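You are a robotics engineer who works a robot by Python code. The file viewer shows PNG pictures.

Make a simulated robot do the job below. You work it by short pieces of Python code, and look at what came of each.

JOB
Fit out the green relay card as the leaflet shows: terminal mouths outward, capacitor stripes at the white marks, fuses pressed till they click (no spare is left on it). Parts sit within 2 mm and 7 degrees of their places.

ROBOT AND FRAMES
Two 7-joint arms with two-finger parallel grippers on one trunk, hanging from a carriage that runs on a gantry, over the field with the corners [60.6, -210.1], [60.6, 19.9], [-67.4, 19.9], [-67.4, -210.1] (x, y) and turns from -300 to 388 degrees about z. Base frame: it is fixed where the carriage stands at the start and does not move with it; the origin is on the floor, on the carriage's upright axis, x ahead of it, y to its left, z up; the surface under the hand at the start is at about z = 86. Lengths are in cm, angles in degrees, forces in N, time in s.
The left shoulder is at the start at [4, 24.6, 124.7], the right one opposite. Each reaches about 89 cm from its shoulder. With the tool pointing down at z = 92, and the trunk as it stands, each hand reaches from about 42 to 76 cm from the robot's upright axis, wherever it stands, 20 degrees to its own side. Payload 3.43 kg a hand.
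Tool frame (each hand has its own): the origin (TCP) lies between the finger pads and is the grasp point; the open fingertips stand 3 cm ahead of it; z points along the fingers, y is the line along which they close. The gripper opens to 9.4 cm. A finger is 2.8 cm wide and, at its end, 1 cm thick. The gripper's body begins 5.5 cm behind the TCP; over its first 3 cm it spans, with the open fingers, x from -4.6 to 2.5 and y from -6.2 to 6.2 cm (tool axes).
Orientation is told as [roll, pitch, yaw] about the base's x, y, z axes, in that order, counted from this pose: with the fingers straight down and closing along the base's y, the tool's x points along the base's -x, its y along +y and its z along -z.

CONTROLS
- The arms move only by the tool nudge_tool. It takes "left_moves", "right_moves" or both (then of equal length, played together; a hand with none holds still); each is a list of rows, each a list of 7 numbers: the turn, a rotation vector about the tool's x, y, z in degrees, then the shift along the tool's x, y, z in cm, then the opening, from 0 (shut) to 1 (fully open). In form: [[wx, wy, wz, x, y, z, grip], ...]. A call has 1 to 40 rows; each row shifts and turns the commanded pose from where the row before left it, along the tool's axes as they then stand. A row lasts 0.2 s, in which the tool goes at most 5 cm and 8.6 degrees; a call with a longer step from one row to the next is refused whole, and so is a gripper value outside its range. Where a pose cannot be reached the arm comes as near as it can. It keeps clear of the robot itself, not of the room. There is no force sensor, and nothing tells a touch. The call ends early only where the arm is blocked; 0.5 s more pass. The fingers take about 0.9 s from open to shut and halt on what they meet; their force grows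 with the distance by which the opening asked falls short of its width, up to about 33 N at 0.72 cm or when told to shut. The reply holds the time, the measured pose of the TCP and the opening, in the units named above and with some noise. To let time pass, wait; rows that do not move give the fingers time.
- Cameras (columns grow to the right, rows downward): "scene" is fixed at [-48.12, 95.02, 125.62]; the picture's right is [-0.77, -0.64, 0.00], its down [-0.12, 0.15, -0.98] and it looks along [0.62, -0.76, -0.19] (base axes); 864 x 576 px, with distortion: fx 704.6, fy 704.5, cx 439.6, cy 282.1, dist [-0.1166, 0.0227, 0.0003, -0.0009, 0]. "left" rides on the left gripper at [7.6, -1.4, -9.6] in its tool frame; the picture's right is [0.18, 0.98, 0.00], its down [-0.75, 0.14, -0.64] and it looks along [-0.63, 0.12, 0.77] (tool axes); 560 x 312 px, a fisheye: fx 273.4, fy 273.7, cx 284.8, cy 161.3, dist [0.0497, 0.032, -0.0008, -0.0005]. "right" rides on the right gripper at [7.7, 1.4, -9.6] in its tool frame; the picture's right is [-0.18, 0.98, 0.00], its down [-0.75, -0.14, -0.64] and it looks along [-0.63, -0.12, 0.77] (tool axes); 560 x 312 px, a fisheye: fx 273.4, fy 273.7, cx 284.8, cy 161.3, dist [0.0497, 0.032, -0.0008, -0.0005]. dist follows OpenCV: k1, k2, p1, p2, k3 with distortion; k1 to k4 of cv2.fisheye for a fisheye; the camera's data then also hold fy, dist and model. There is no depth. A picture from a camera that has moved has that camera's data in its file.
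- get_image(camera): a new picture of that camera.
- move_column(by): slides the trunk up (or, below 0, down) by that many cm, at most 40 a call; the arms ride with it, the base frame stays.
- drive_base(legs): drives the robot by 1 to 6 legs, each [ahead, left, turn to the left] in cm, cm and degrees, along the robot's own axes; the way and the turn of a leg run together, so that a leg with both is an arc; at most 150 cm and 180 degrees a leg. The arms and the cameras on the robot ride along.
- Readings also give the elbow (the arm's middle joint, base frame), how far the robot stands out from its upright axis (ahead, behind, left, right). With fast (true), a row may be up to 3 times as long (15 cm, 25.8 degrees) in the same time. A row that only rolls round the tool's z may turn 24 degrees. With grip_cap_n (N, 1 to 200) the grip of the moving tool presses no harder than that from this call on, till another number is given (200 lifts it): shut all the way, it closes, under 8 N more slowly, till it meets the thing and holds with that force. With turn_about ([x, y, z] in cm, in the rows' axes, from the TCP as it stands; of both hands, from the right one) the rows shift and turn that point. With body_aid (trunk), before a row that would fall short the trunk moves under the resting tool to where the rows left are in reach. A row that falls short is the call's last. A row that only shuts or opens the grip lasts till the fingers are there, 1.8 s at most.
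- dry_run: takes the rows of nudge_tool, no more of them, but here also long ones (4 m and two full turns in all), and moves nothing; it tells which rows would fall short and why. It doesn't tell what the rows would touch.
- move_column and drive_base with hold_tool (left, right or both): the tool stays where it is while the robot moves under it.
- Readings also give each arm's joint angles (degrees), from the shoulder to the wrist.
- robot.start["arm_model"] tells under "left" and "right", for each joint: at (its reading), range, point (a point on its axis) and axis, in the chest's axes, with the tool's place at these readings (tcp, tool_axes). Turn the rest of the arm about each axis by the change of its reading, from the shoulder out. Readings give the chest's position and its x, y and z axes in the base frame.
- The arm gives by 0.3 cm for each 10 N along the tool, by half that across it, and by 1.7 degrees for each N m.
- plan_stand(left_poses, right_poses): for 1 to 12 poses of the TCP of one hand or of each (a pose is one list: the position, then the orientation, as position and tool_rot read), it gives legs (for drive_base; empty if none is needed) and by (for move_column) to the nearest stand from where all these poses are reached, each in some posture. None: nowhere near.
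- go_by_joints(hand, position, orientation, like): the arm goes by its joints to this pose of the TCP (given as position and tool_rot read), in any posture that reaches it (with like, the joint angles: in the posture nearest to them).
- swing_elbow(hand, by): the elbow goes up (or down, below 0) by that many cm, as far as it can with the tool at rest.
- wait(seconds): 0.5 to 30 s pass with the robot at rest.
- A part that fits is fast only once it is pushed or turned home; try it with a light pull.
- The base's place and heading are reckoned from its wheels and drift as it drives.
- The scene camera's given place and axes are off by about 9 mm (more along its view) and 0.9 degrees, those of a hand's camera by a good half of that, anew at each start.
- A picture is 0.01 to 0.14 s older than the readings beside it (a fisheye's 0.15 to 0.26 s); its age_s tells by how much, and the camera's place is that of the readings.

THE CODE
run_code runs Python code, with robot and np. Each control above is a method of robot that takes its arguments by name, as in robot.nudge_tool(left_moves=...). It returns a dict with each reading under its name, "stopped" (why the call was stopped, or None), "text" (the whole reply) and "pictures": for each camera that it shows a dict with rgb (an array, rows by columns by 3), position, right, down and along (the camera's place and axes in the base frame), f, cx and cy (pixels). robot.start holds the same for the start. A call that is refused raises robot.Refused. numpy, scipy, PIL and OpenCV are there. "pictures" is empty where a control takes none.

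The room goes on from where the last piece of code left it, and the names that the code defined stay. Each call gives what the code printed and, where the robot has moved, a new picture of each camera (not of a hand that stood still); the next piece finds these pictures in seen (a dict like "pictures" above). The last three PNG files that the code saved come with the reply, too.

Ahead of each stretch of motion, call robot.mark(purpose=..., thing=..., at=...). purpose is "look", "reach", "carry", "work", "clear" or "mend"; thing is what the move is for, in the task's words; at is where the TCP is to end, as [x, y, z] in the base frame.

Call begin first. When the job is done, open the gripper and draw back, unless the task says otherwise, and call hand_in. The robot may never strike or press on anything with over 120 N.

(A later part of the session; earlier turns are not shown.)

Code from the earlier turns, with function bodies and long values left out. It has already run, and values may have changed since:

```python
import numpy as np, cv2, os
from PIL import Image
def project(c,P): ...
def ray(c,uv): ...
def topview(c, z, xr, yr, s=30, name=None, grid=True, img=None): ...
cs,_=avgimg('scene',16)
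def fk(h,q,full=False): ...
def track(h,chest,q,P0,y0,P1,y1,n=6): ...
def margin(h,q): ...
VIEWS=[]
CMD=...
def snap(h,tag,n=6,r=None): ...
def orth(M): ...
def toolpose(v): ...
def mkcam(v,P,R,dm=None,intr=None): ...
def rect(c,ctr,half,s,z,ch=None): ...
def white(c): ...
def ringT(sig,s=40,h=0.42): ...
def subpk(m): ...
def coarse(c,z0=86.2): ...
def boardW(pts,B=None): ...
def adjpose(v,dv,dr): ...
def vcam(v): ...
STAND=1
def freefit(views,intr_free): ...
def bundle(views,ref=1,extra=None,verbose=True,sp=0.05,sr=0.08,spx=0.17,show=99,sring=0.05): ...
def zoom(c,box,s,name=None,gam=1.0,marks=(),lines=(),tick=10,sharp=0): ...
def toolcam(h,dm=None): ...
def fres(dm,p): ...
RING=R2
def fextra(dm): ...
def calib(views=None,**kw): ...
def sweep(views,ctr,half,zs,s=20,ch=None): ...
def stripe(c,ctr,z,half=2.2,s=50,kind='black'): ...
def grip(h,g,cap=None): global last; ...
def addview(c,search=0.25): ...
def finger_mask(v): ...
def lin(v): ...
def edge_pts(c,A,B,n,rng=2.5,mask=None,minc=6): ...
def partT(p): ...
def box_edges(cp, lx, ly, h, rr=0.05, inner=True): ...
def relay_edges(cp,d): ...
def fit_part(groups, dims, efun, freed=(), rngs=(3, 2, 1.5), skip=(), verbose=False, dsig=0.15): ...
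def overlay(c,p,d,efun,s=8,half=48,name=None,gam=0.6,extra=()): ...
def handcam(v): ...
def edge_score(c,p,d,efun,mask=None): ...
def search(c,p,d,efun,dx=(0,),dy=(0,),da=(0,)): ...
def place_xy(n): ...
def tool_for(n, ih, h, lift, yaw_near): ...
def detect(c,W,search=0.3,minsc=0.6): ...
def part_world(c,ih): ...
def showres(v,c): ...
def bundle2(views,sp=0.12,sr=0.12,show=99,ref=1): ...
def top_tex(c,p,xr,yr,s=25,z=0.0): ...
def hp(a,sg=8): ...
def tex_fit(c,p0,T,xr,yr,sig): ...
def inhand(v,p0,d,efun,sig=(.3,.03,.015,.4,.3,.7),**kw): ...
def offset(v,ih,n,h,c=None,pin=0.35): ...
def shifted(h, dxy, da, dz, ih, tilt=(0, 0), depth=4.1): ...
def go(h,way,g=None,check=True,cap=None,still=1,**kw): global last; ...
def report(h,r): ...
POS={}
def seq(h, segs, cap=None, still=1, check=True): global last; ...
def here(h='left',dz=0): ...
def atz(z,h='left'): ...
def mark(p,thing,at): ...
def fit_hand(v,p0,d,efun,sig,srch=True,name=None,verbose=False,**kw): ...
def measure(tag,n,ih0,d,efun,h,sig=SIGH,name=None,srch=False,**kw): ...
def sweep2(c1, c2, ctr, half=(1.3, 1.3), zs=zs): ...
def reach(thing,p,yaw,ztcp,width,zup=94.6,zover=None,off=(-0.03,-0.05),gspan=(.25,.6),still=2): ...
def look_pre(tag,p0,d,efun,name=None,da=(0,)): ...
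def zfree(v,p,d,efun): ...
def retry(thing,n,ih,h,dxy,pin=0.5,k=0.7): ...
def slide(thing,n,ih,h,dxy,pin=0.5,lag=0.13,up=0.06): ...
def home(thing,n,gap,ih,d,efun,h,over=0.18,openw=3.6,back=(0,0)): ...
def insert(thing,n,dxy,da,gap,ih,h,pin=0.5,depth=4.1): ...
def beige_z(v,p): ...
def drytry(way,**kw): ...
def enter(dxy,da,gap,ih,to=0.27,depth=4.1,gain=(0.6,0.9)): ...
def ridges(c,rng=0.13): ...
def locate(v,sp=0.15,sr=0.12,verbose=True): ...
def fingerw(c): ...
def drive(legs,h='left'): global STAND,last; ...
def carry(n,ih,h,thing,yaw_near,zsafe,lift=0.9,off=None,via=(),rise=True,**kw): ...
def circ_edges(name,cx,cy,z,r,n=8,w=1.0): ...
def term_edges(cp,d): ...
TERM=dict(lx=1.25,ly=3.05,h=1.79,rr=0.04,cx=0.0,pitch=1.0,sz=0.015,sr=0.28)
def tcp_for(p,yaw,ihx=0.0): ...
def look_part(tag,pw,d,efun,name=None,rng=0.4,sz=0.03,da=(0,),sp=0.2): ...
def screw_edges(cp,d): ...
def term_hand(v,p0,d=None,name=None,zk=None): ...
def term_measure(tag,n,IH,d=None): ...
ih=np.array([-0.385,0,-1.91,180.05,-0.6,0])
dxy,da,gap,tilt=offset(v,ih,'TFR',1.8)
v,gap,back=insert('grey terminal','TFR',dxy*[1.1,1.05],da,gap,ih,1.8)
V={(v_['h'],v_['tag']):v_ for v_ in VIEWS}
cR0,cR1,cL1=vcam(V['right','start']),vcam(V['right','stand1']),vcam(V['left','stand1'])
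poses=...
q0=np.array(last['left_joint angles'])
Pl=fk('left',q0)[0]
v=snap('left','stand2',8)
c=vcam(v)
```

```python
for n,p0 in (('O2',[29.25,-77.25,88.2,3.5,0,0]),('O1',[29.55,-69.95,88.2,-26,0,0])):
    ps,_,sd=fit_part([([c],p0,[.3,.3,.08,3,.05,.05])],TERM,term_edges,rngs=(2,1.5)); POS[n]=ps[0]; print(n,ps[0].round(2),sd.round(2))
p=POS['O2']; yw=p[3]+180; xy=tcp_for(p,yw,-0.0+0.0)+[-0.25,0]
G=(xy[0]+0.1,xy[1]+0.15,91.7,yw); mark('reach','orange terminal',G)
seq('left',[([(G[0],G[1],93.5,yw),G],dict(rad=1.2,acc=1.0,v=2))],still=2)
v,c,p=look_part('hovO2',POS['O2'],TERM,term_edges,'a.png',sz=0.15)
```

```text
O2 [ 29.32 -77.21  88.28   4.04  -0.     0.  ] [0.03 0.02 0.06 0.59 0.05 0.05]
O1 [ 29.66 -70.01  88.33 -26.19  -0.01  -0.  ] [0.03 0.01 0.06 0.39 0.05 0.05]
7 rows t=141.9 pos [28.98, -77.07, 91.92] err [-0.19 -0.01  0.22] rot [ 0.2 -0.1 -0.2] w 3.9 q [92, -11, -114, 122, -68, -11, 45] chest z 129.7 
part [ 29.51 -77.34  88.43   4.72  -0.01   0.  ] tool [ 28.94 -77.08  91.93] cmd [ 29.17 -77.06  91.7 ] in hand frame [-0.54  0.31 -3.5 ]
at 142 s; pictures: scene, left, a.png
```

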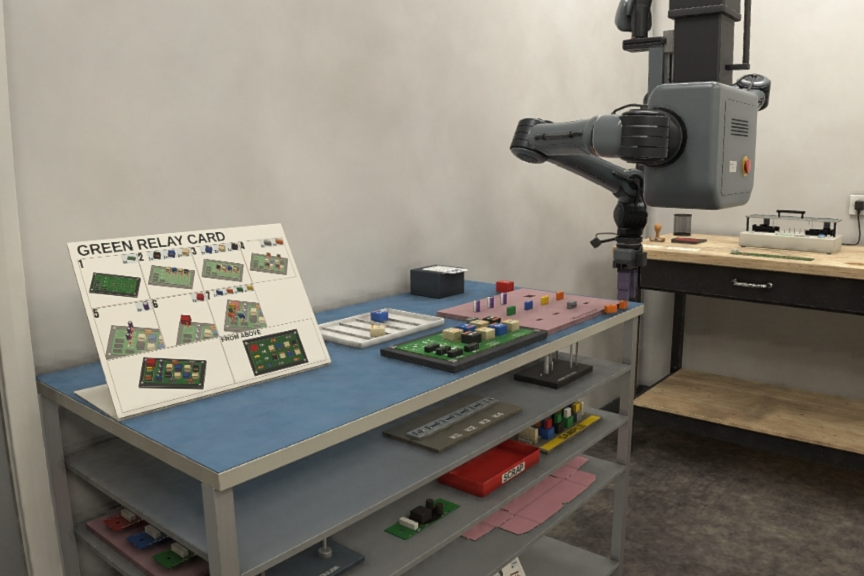

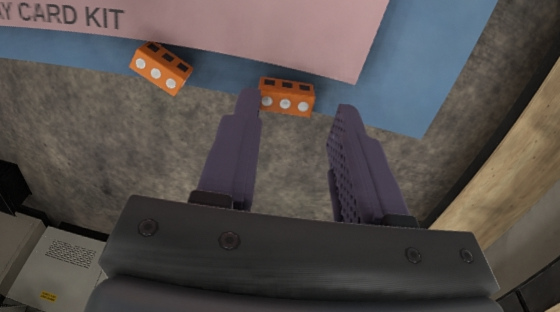

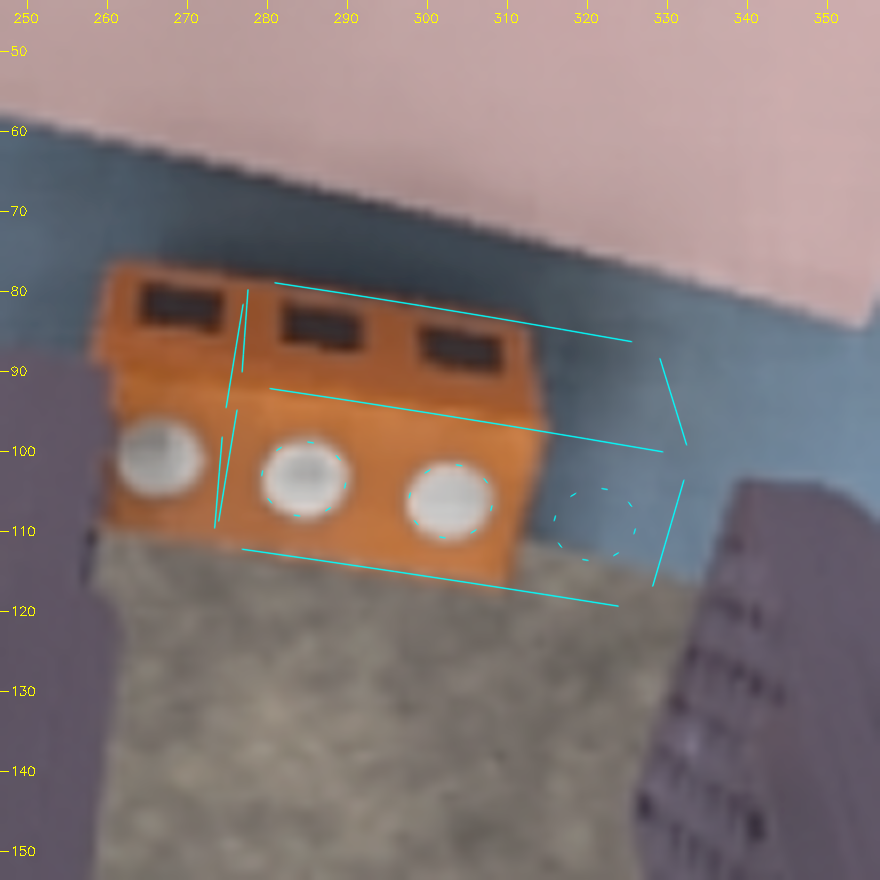

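```python
for n,p0 in (('O2',[29.43,-76.35,88.4,4.5,0,0]),('O1',[29.75,-69.15,88.4,-26,0,0])):
    p0=search(c,p0,TERM,term_edges,dx=np.arange(-.3,.31,.05),dy=np.arange(-.4,.41,.05))
    ps,_,sd=fit_part([([c],p0,[.3,.3,.2,3,.05,.05])],TERM,term_edges,rngs=(2,1.5)); POS[n]=ps[0]; print(n,ps[0].round(2),sd.round(2))
    ps,_,sd=fit_part([([c],ps[0],[.3,.3,.3,3,.05,.05])],TERM,screw_edges,freed=('sr',),rngs=(2,1.5)); print('  screws',ps[0].round(2),sd.round(2))
Image.fromarray(np.hstack([overlay(c,POS[n],TERM,term_edges,s=8,half=42,gam=.8) for n in ('O2','O1')])).save('a.png')
topview(c,87.4,(26,34),(-82,-66),s=70,name='b.png');
```

```text
O2 [ 29.42 -76.35  88.43   4.74  -0.     0.  ] [0.02 0.01 0.04 0.25 0.05 0.05]
  screws [ 29.33 -76.38  88.24   4.61  -0.     0.  ] [0.05 0.01 0.1  0.44 0.05 0.05 0.  ]
O1 [ 29.69 -69.22  88.37 -26.49  -0.01  -0.01] [0.02 0.02 0.03 0.26 0.05 0.05]
  screws [ 29.58 -69.12  88.16 -26.18  -0.01  -0.01] [0.05 0.04 0.09 0.45 0.05 0.05 0.  ]
at 142 s; pictures: a.png, b.png
```

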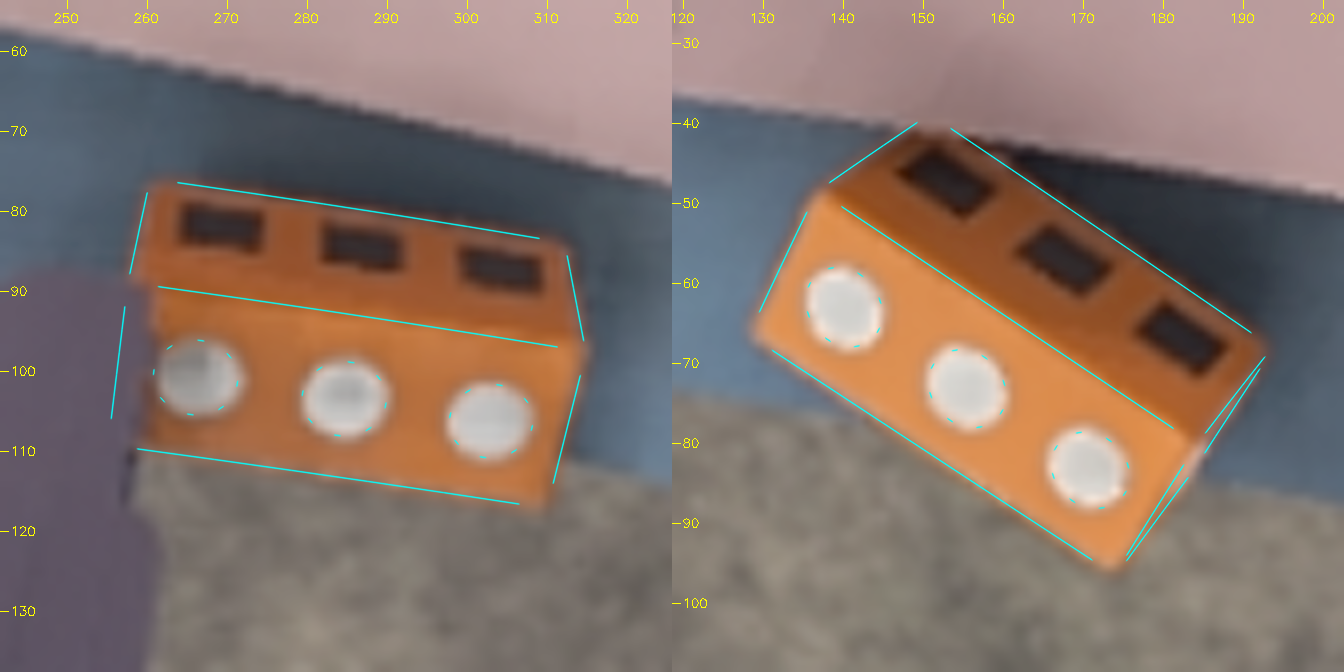

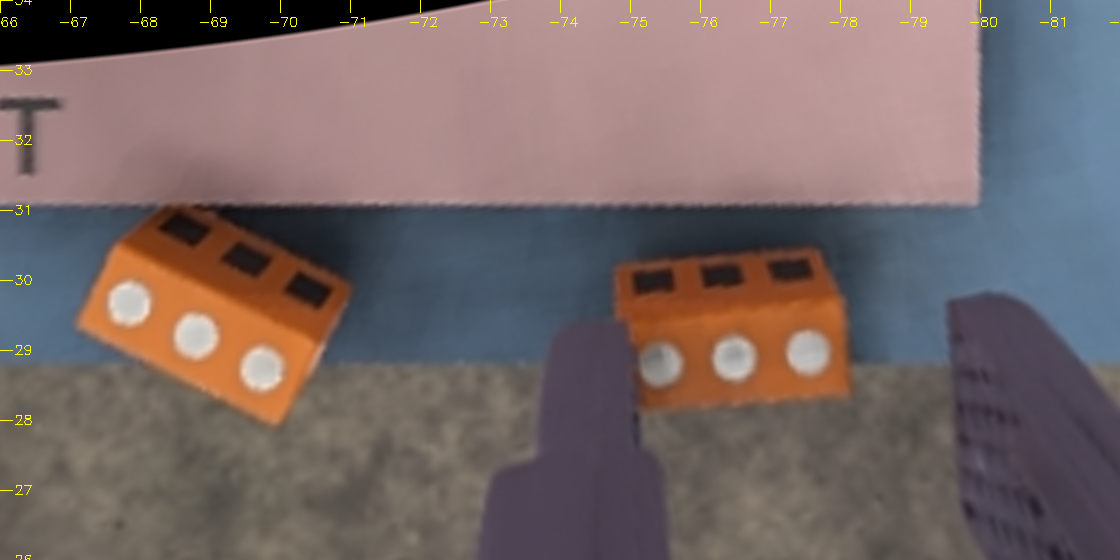

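```python
s=CMD['left']; G=(s['P'][0]+0.12,s['P'][1]+0.70,s['P'][2]-1.8,184.7)
mark('reach','orange terminal',G)
seq('left',[([(G[0],G[1],s['P'][2]-0.2,G[3]),G],dict(v=.8,acc=1.2,rad=0.3))],still=2)
vp,pre=look_pre('preO2',[-0.25,0,-1.85,180,0,0],TERM,term_edges,'b.png')
assert abs(pre[1])<0.3
grip('left',0.0,cap=18)
v=snap('left','gripO2',8); v['st']=STAND
IH=term_hand(v,[pre[0],0,-1.85,180,0,0],name='a.png',zk=-1.85)
```

```text
6 rows t=143.2 pos [29.25, -76.42, 90.03] err [-0.04 -0.06  0.13] rot [ 0.2  0.  -0.5] w 3.9 q [90, -10, -117, 121, -67, -14, 43] chest z 129.7 
before the grip [ -0.19   0.05  -1.85 179.93  -0.09   0.02]
t=144.3 pos [29.25, -76.43, 90.04] err [-0.04 -0.07  0.14] rot [ 0.1  0.  -0.5] w 3.0 q [90, -10, -117, 121, -67, -14, 43] chest z 129.7 
screws [ -0.174  -0.011  -1.863 179.691   0.     -0.   ] [0.061 0.016 0.097 0.426] 0.286
all [ -0.187  -0.013  -1.857 179.776  -0.835  -0.577] [0.   0.01 0.   0.69 0.22 1.15]
at 144 s; pictures: scene, left, b.png, a.png
```

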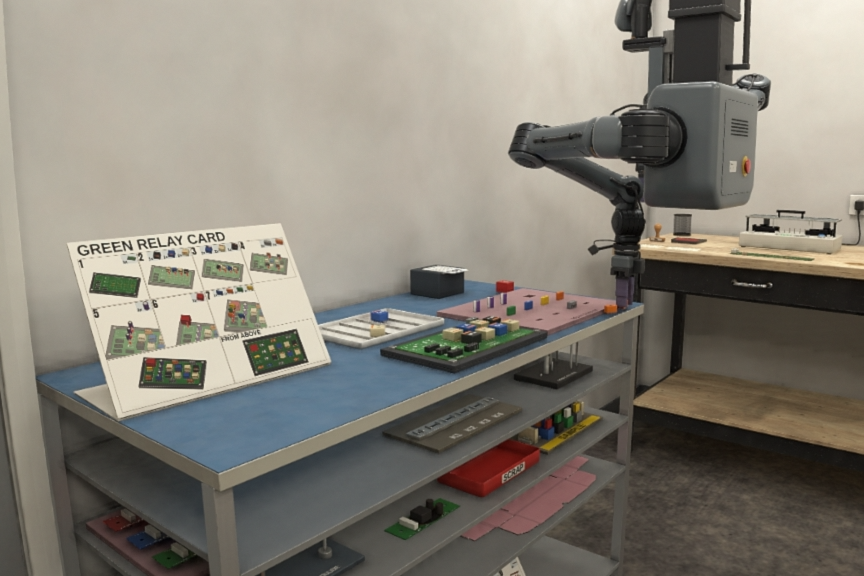

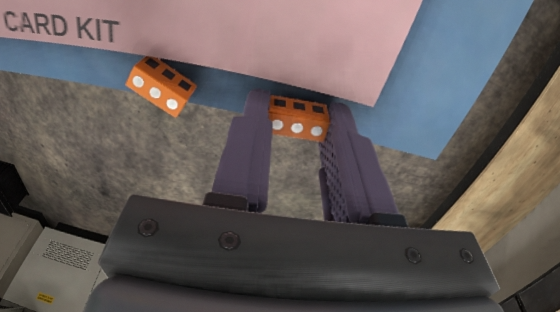

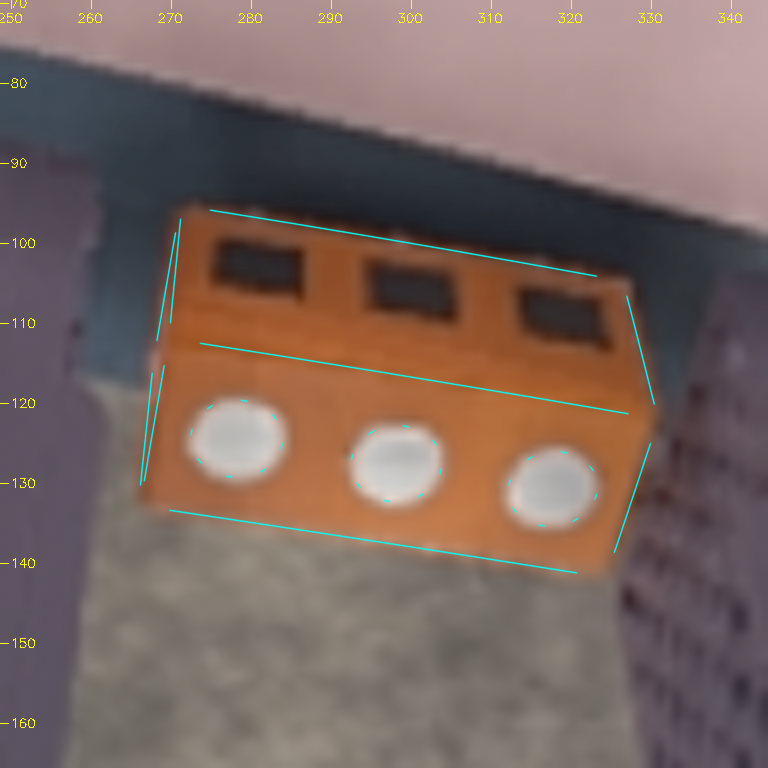

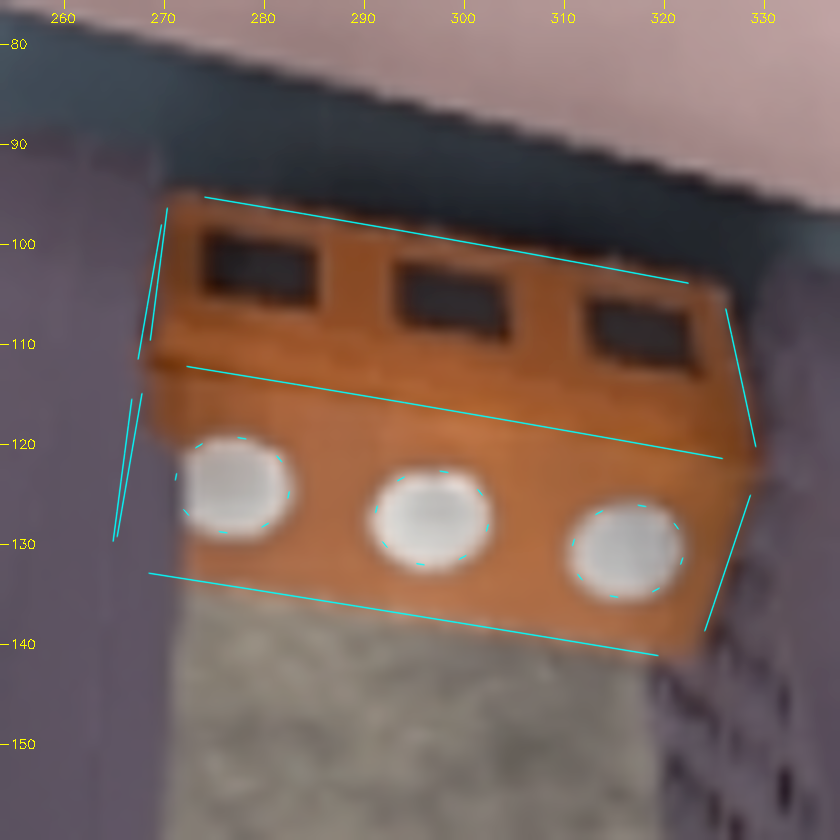

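```python
IH=np.array([-0.18,-0.01,-1.86,179.9,-0.4,0])
T=tool_for('TNR',IH,1.8,2.4,360); T[:3]-=[-.1,-.1,0.05]; s=CMD['left']
mark('carry','orange terminal',T-[0,0,2.4,0])
seq('left',[([(*s['P'][:2],94.5,s['yaw']+2),(T[0],T[1],95.5,T[3]-3),T],dict(rad=1.6,acc=1.1))],still=2)
v=snap('left','highTNR',8); v['st']=STAND; c=vcam(v)
zoom(c,(100,0,500,220),4,'a.png',marks=project(c,boardW(RING)));
```

```text
Traceback (most recent call last):
  File "code77", line 5, in <module>
    seq('left',[([(*s['P'][:2],94.5,s['yaw']+2),(T[0],T[1],95.5,T[3]-3),T],dict(rad=1.6,acc=1.1))],still=2)
    ~~~^^^^^^^^^^^^^^^^^^^^^^^^^^^^^^^^^^^^^^^^^^^^^^^^^^^^^^^^^^^^^^^^^^^^^^^^^^^^^^^^^^^^^^^^^^^^^^^^^^^^
  File "code38", line 19, in seq
    if 'every row is in reach' not in d['text']: raise RuntimeError(d['text'])
                                                 ^^^^^^^^^^^^^^^^^^^^^^^^^^^^^
RuntimeError: left hand would fall short: row 10, 11, 12, 13, 15 (row 10: joint 4, 5 at its end (1 is at the shoulder); short by 1.5 cm and 5.0 degrees; another posture of the arm reaches the last pose; with body_aid the robot looks for a place from which the rows are in reach)
at 144 s; pictures: scene
```

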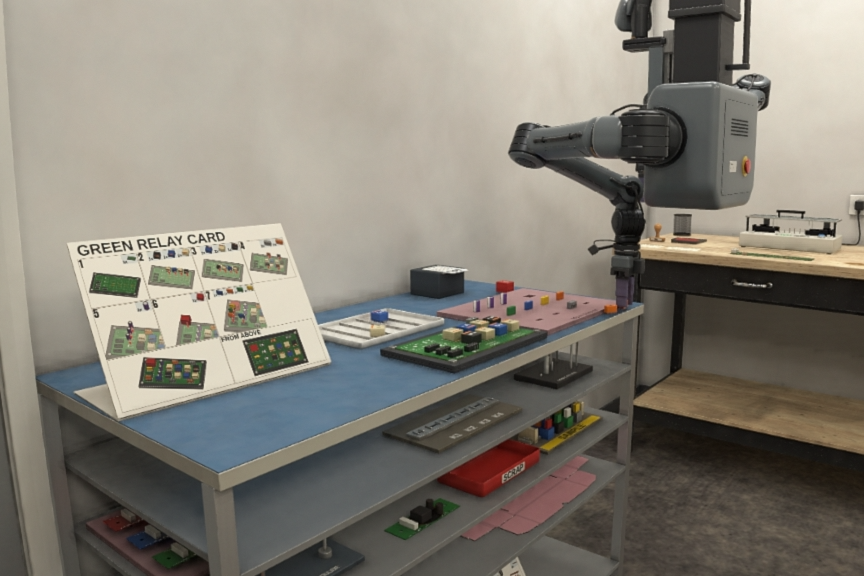

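```python
def arc(P0,P1,y0,y1,z,R=27.0,sh=None,n=7):
    # points of the straight way, pushed out to R from the shoulder
    sh=np.array(last['chest position'][:2])+[4,24.6]; out=[]
    for t in np.linspace(0,1,n+2)[1:-1]:
        p=np.array(P0[:2])*(1-t)+np.array(P1[:2])*t; d=p-sh
        if np.linalg.norm(d)<R: p[0]=sh[0]+np.sqrt(max(R*R-d[1]**2,0))
        out.append((p[0],p[1],z,y0+(y1-y0)*t))
    return out
s=CMD['left']
for R_ in (25,26.5,28):
    way=[(*s['P'][:2],94.5,s['yaw']+2),*arc(s['P'],T,s['yaw']+2,T[3]-3,95.0,R_),(T[0],T[1],95.0,T[3]-3),T]
    t_=drytry(way,rad=3,acc=1.1); print(R_,t_[:150])
    if 'every' in t_: break
seq('left',[(way,dict(rad=2.0,acc=1.1))],still=2)
v=snap('left','highTNR',8); v['st']=STAND; c=vcam(v)
zoom(c,(100,0,500,220),4,'a.png',marks=project(c,boardW(RING)));
```

```text
25 every row is in reach
28 rows t=150.2 pos [33.51, -31.33, 94.08] err [ 0.1  -0.19  0.4 ] rot [ 0.4  0.1 -0.3] w 2.99 q [95, 98, -117, 136, -76, -16, 126] chest z 129.75
at 150 s; pictures: scene, left, a.png
```

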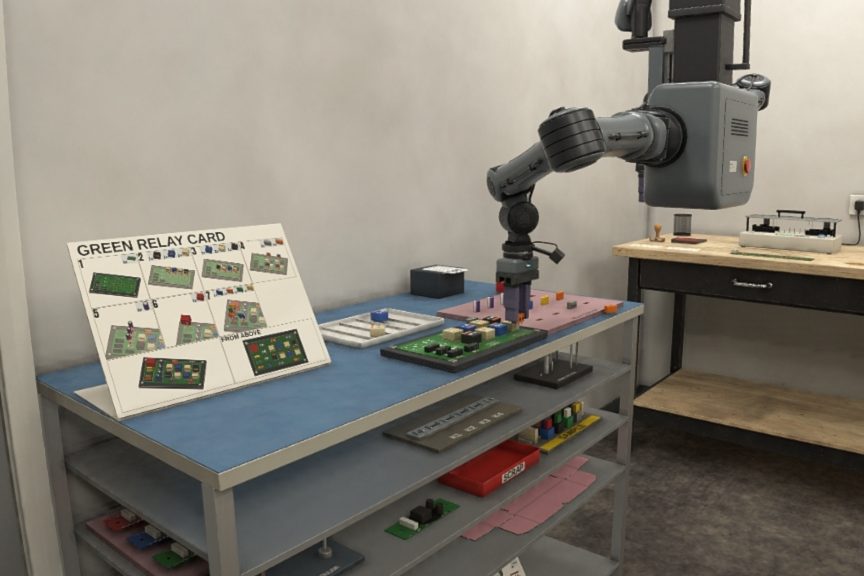

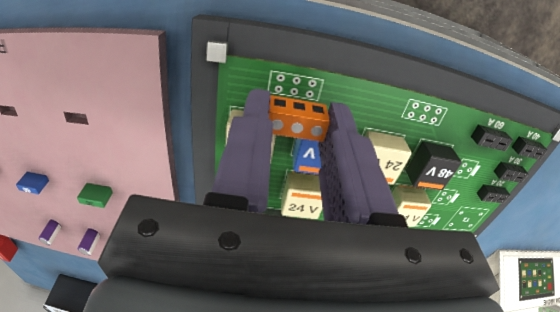

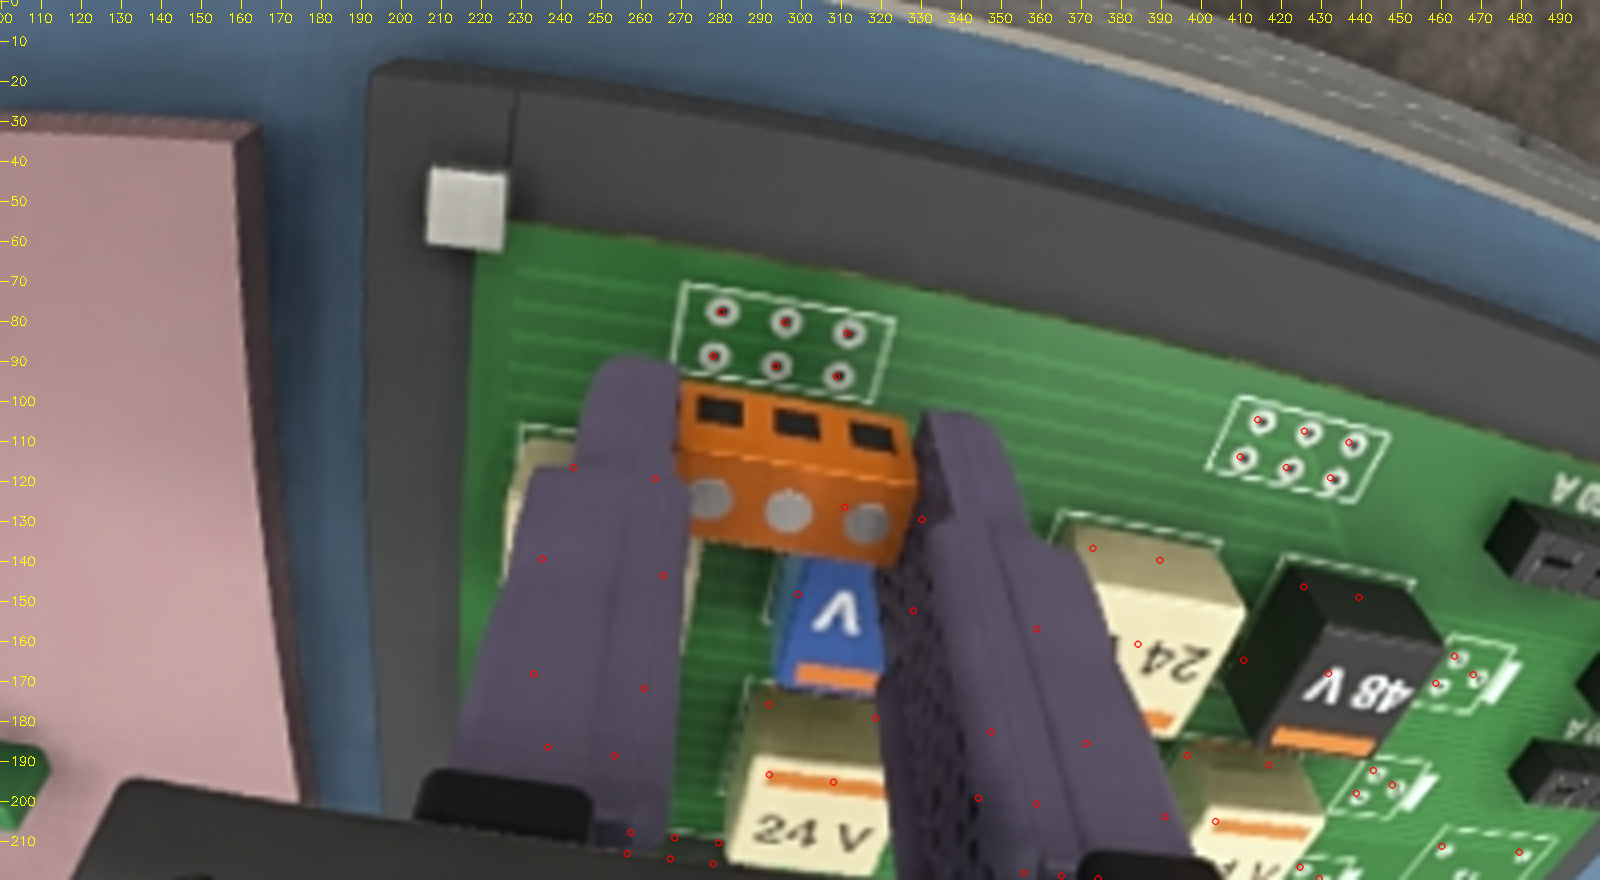

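```python
addview(v,0.3); c=locate(v,sp=0.25); print('true-cmd',(c['P']-CMD['left']['P']).round(2)); dxy,da,gap,tilt=offset(v,IH,'TNR',1.8)
a=shifted('left',dxy,da,-(gap-0.95),IH,tilt=tilt*[1,0])
seq('left',[([a],dict(v=.6,acc=3))],still=2)
v,ih,dxy,da,gap,tilt=term_measure('hovTNR','TNR',IH)
```

```text
rings 24 lines 42 rms 0.07 dv [ 0.06  0.   -0.11 -0.18  0.03  0.07] P [ 33.55 -31.26  93.96] rpy [ 0.18  0.11 -0.53]
true-cmd [ 0.13 -0.12  0.28]
TNR: in hand [ -0.18  -0.01  -1.86 179.9   -0.4    0.  ] | to go xy [-0.223  0.001] yaw 0.22 gap 2.63 tilt fix [-0.19 -0.51]
5 rows t=151.3 pos [33.3, -31.13, 92.38] err [ 0.11 -0.    0.38] rot [ 0.6  0.1 -0.5] w 2.99 q [93, 97, -119, 135, -72, -18, 124] chest z 129.75 
rings 14 lines 33 rms 0.09 dv [ 0.03 -0.06 -0.07 -0.1   0.07 -0.02] P [ 33.3  -31.21  92.28] rpy [ 0.22  0.16 -0.61]
screws [ -0.194  -0.012  -1.842 179.898  -0.399  -0.   ]
true-cmd [ 0.11 -0.08  0.28] TNR: in hand [ -0.18  -0.01  -1.86 179.82  -1.09  -0.  ] | to go xy [ 0.049 -0.049] yaw 0.38 gap 0.95 tilt fix [-0.24 -1.25]
at 151 s; pictures: scene, left, a.png
```

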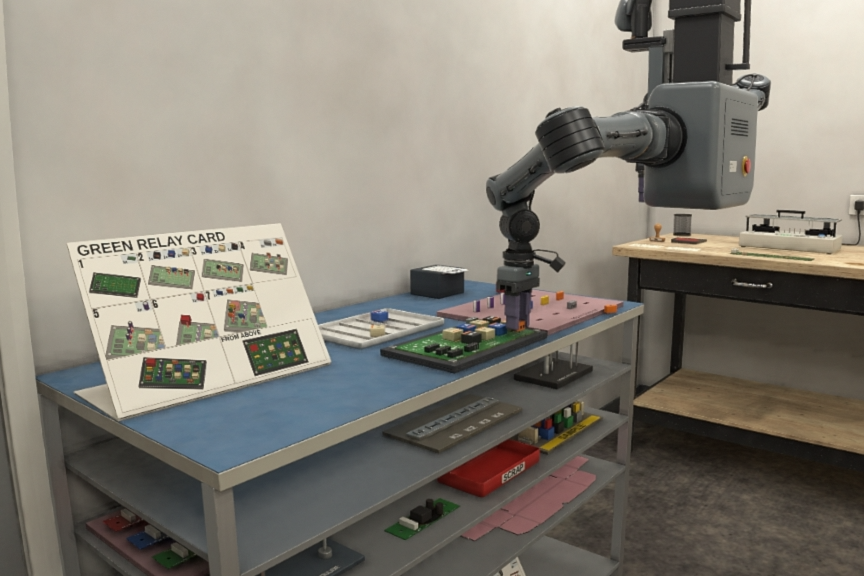

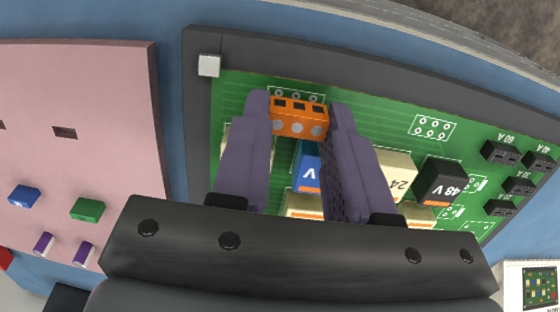

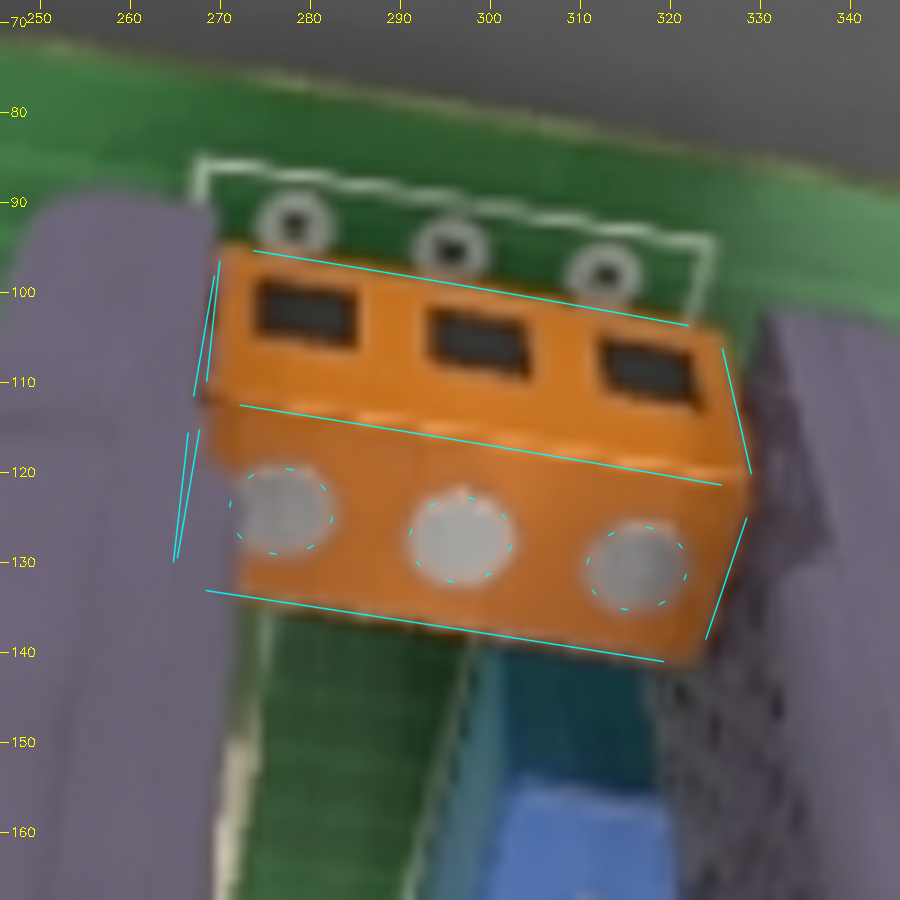

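```python
ih=np.array([-0.185,-0.01,-1.855,179.9,-0.3,0]); dxy,da,gap,tilt=offset(v,ih,'TNR',1.8)
v,gap,back=insert('orange terminal','TNR',dxy,da,gap,ih,1.8)
home('orange terminal','TNR',gap,ih,TERM,term_edges,1.8,back=back,openw=3.9,over=0.14)
```

```text
TNR: in hand [ -0.18  -0.01  -1.86 179.9   -0.3    0.  ] | to go xy [ 0.029 -0.049] yaw 0.31 gap 0.96 tilt fix [-0.22 -0.46]
6 rows t=152.6 pos [33.37, -31.21, 91.66] err [ 0.16 -0.04  0.34] rot [ 0.2 -0.2 -0.2] w 2.99 q [93, 97, -119, 134, -70, -19, 124] chest z 129.75 
rings 10 lines 31 rms 0.09 dv [ 0.05 -0.02 -0.   -0.2   0.05 -0.03] P [ 33.33 -31.19  91.63] rpy [-0.2  -0.17 -0.07]
true-cmd [ 0.12 -0.02  0.31] TNR: in hand [ -0.18  -0.01  -1.86 179.9   -0.3    0.  ] | to go xy [-0.022 -0.033] yaw -0.23 gap 0.31 tilt fix [ 0.2  -0.13]
3 rows t=153.3 pos [33.21, -31.27, 91.39] err [ 0.   -0.1   0.52] rot [ 0.2 -0.3 -0.2] w 2.99 q [92, 97, -120, 134, -69, -19, 123] chest z 129.72 
TNR: in hand [ -0.18  -0.01  -1.86 179.9   -0.3    0.  ] | to go xy [-0.029 -0.023] yaw -0.24 gap 0.04 tilt fix [ 0.19 -0.1 ]
1 rows t=154.1 pos [33.36, -31.14, 91.3] err [0.15 0.03 0.43] rot [ 0.3 -0.3 -0.3] w 3.92 q [92, 97, -120, 134, -69, -19, 123] chest z 129.7
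at 154 s; pictures: scene, left
```

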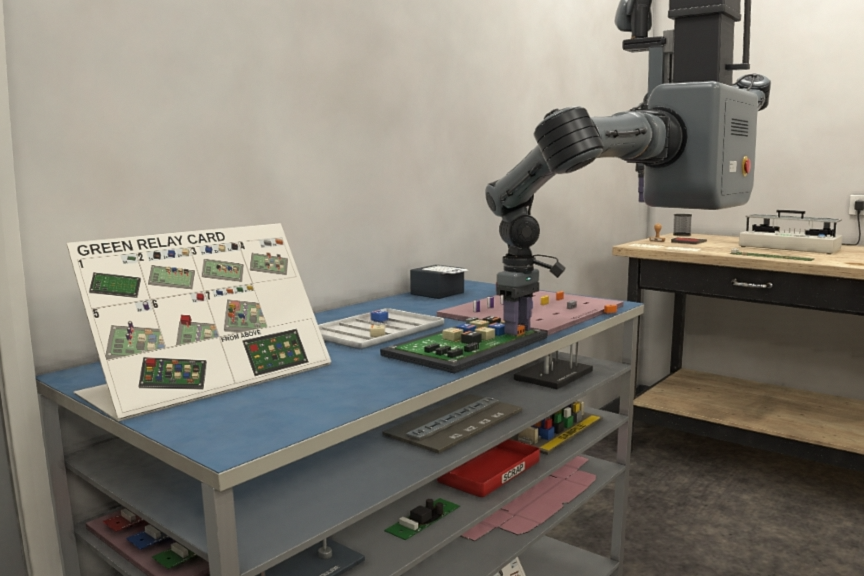

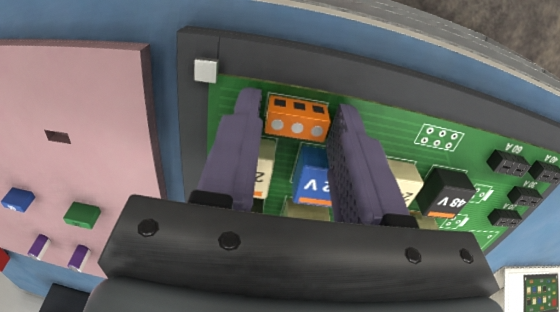

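```python
s=CMD['left']; CMD['left']=dict(s,P=s['P']+[0.12,-0.07,0.36],yaw=s['yaw']-0.3,tilt=np.array([0.25,-0.05]))
OFF=np.array([0.04,-0.03,-0.08])
def reach2(thing,G,width,zup=95.0,zover=None,R=25.5,gspan=(.3,.35),still=2):
    s=CMD['left']; mark('reach',thing,G)
    A=[(*a,0,0) for a in arc(s['P'],G,s['yaw'],G[3],zup,R)]
    d=np.array(G[:2])-s['P'][:2]; straight=all(abs(np.cross(np.r_[d,0],np.r_[np.array(a[:2])-s['P'][:2],0])[2])<1e-3 for a in A)
    way=[(*s['P'][:2],zup,s['yaw']),*([] if straight else A),(G[0],G[1],zup if zover is None else zover,G[3],0,0),(*G[:4],0,0)]
    return seq('left',[(way,dict(width=width,gspan=gspan,rad=1.8,acc=1.1))],still=still)
POS['O1']=np.array([29.62,-69.15,88.25,-26.3,0,0]); p=POS['O1']
reach2('orange terminal',(*tcp_for(p,p[3]+180,-0.1),91.8,p[3]+180),3.9,zover=94.0)
v,c,p=look_part('hovO1',POS['O1'],TERM,term_edges,'a.png',sz=0.03,rng=0.35)
ps,_,sd=fit_part([([c],p,[.3,.3,.3,3,.05,.05])],TERM,screw_edges,freed=('sr',),rngs=(2,1.5)); print('screws',ps[0].round(2))
```

```text
32 rows t=160.6 pos [29.36, -69.1, 91.8] err [-0.17  0.01  0.  ] rot [0.  0.  0.1] w 3.92 q [91, 1, -118, 134, -68, -18, 12] chest z 130.08 
part [ 29.62 -69.19  88.29 -26.43  -0.01   0.01] tool [ 29.39 -69.05  91.86] cmd [ 29.53 -69.11  91.8 ] in hand frame [-0.25  0.02 -3.57]
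screws [ 29.57 -69.18  88.21 -26.52  -0.01   0.01]
at 161 s; pictures: scene, left, a.png
```

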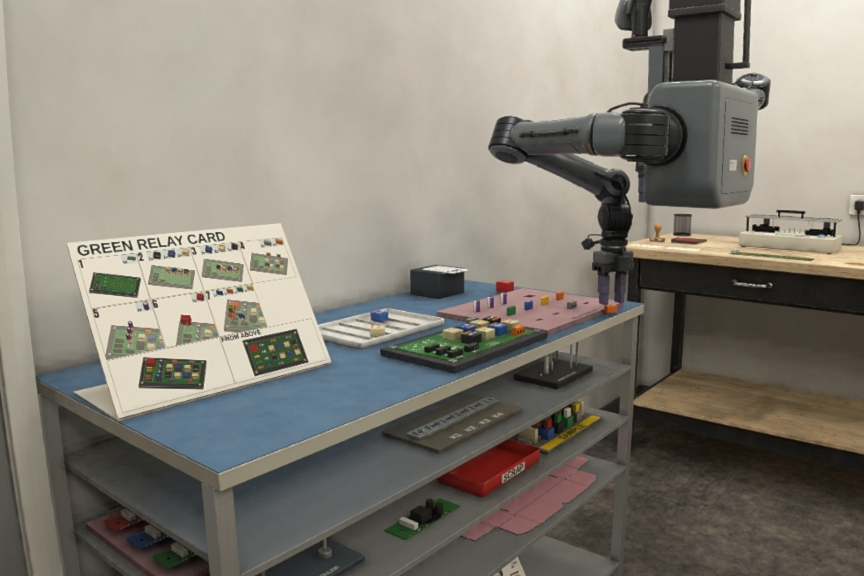

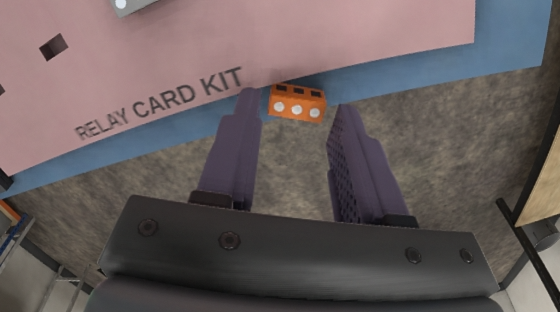

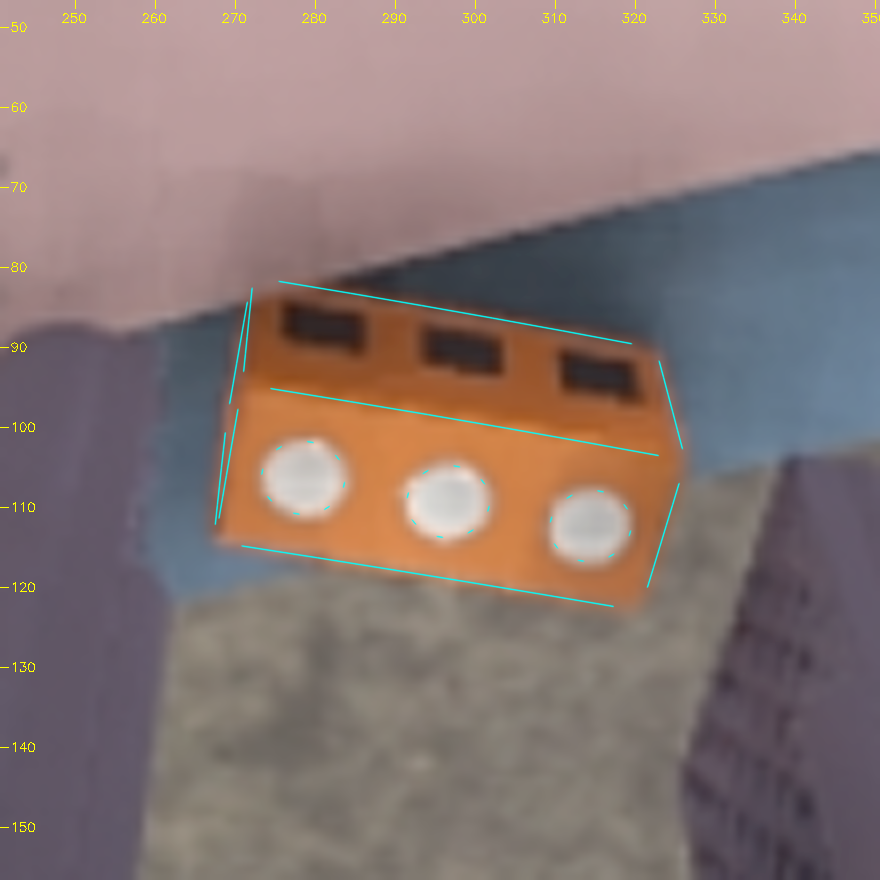

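```python
G=here(dz=-1.40); mark('reach','orange terminal',G)
seq('left',[([G],dict(v=.7,acc=1.5))],still=0)
grip('left',0.0,cap=18)
v=snap('left','gripO1',8); v['st']=STAND
IH=term_hand(v,[-0.22,0,-2.2,180,0,0],name='a.png',zk=-2.2)
```

```text
3 rows t=161.7 pos [29.31, -68.94, 90.47] err [-0.22  0.17  0.07] rot [0.  0.  0.1] w 3.92 q [90, 1, -120, 132, -67, -20, 11] chest z 130.08 
t=162.6 pos [29.32, -68.95, 90.46] err [-0.21  0.16  0.06] rot [ 0.  -0.1 -0.3] w 3.03 q [90, 1, -120, 132, -67, -20, 10] chest z 130.08 
screws [ -0.321  -0.009  -2.33  179.937   0.      0.   ] [0.053 0.015 0.089 0.402] 0.284
all [ -0.354  -0.017  -2.278 180.295  -0.248  -0.245] [0.   0.01 0.   0.42 0.22 0.62]
at 163 s; pictures: scene, left, a.png
```

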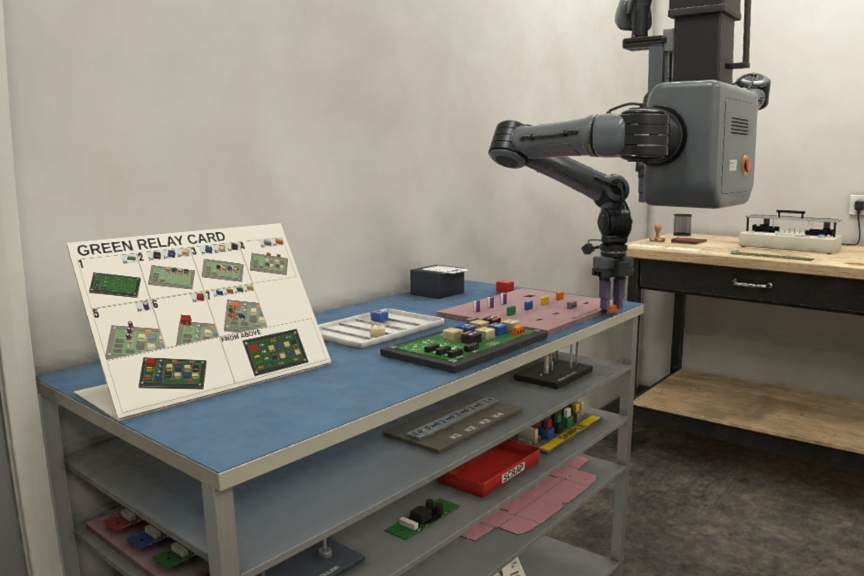

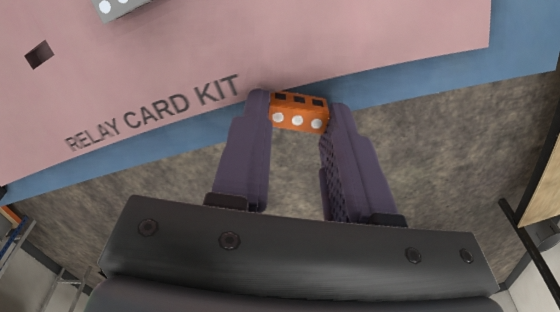

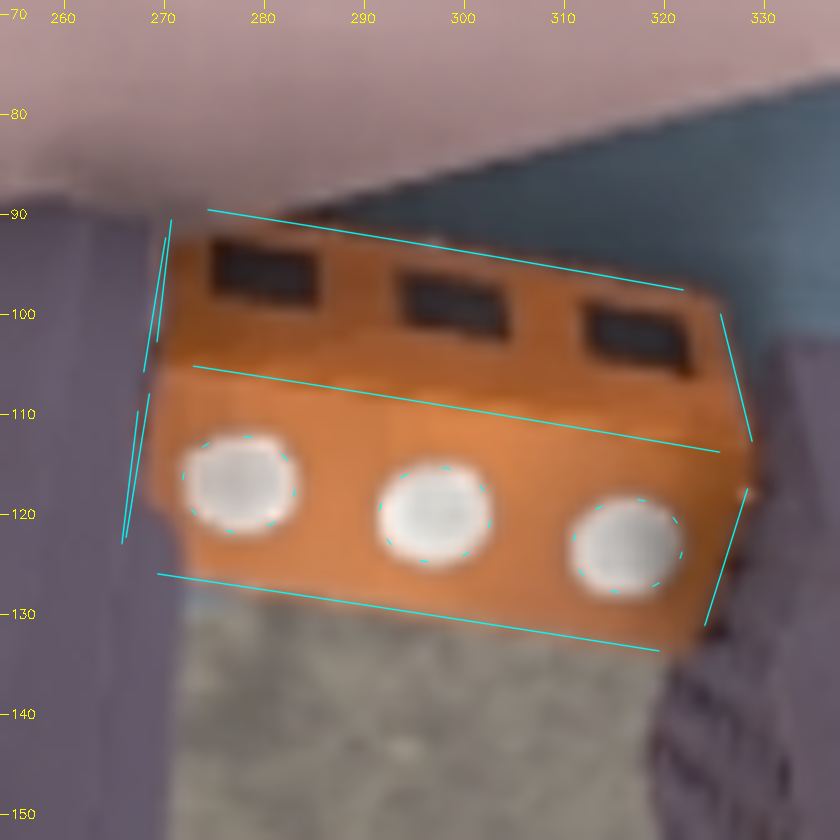

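```python
def carry2(n,ih,h,thing,yaw_near,zsafe,lift=0.9,off=None,R=25.5,slow_up=0):
    T=tool_for(n,ih,h,lift,yaw_near); T[:3]-=OFF if off is None else np.array(off); s=CMD['left']
    mark('carry',thing,T-[0,0,lift,0]); A=T+[0,0,1.2,0]; segs=[]
    if slow_up: segs.append(([here(dz=slow_up)],dict(v=.5,acc=3)))
    Ar=arc(s['P'],T,s['yaw'],T[3],zsafe,R); d=T[:2]-s['P'][:2]
    if all(abs(d[0]*(a[1]-s['P'][1])-d[1]*(a[0]-s['P'][0]))<1e-3 for a in Ar): Ar=[]
    segs+=[([atz(zsafe),*Ar,(T[0],T[1],max(zsafe,A[2]+1),T[3]),A],dict(rad=1.6,acc=1.1)),([T],dict(v=.45,acc=3))]
    return seq('left',segs,still=2)
IH=np.array([-0.36,-0.012,-2.26,180.0,-0.2,0])
carry2('TFL',IH,1.8,'orange terminal',180,95.5)
v,ih,dxy,da,gap,tilt=term_measure('hovTFL','TFL',IH)
```

```text
23 rows t=167.3 pos [45.02, -21.82, 92.62] err [-0.16  0.1  -0.09] rot [-0.  -0.2 -0.2] w 3.02 q [104, 86, -124, 106, -70, -5, -71] chest z 129.71 
rings 14 lines 77 rms 0.09 dv [ 0.17 -0.13 -0.   -0.02 -0.02  0.08] P [ 45.21 -21.93  92.65] rpy [  0.06   0.32 179.49]
screws [ -0.315  -0.009  -2.344 179.971  -0.2    -0.   ]
true-cmd [ 0.03 -0.01 -0.06] TFL: in hand [ -0.36  -0.02  -2.26 180.04  -0.38   0.  ] | to go xy [-0.023 -0.023] yaw 0.07 gap 0.92 tilt fix [0.07 0.7 ]
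at 167 s; pictures: scene, left, a.png
```

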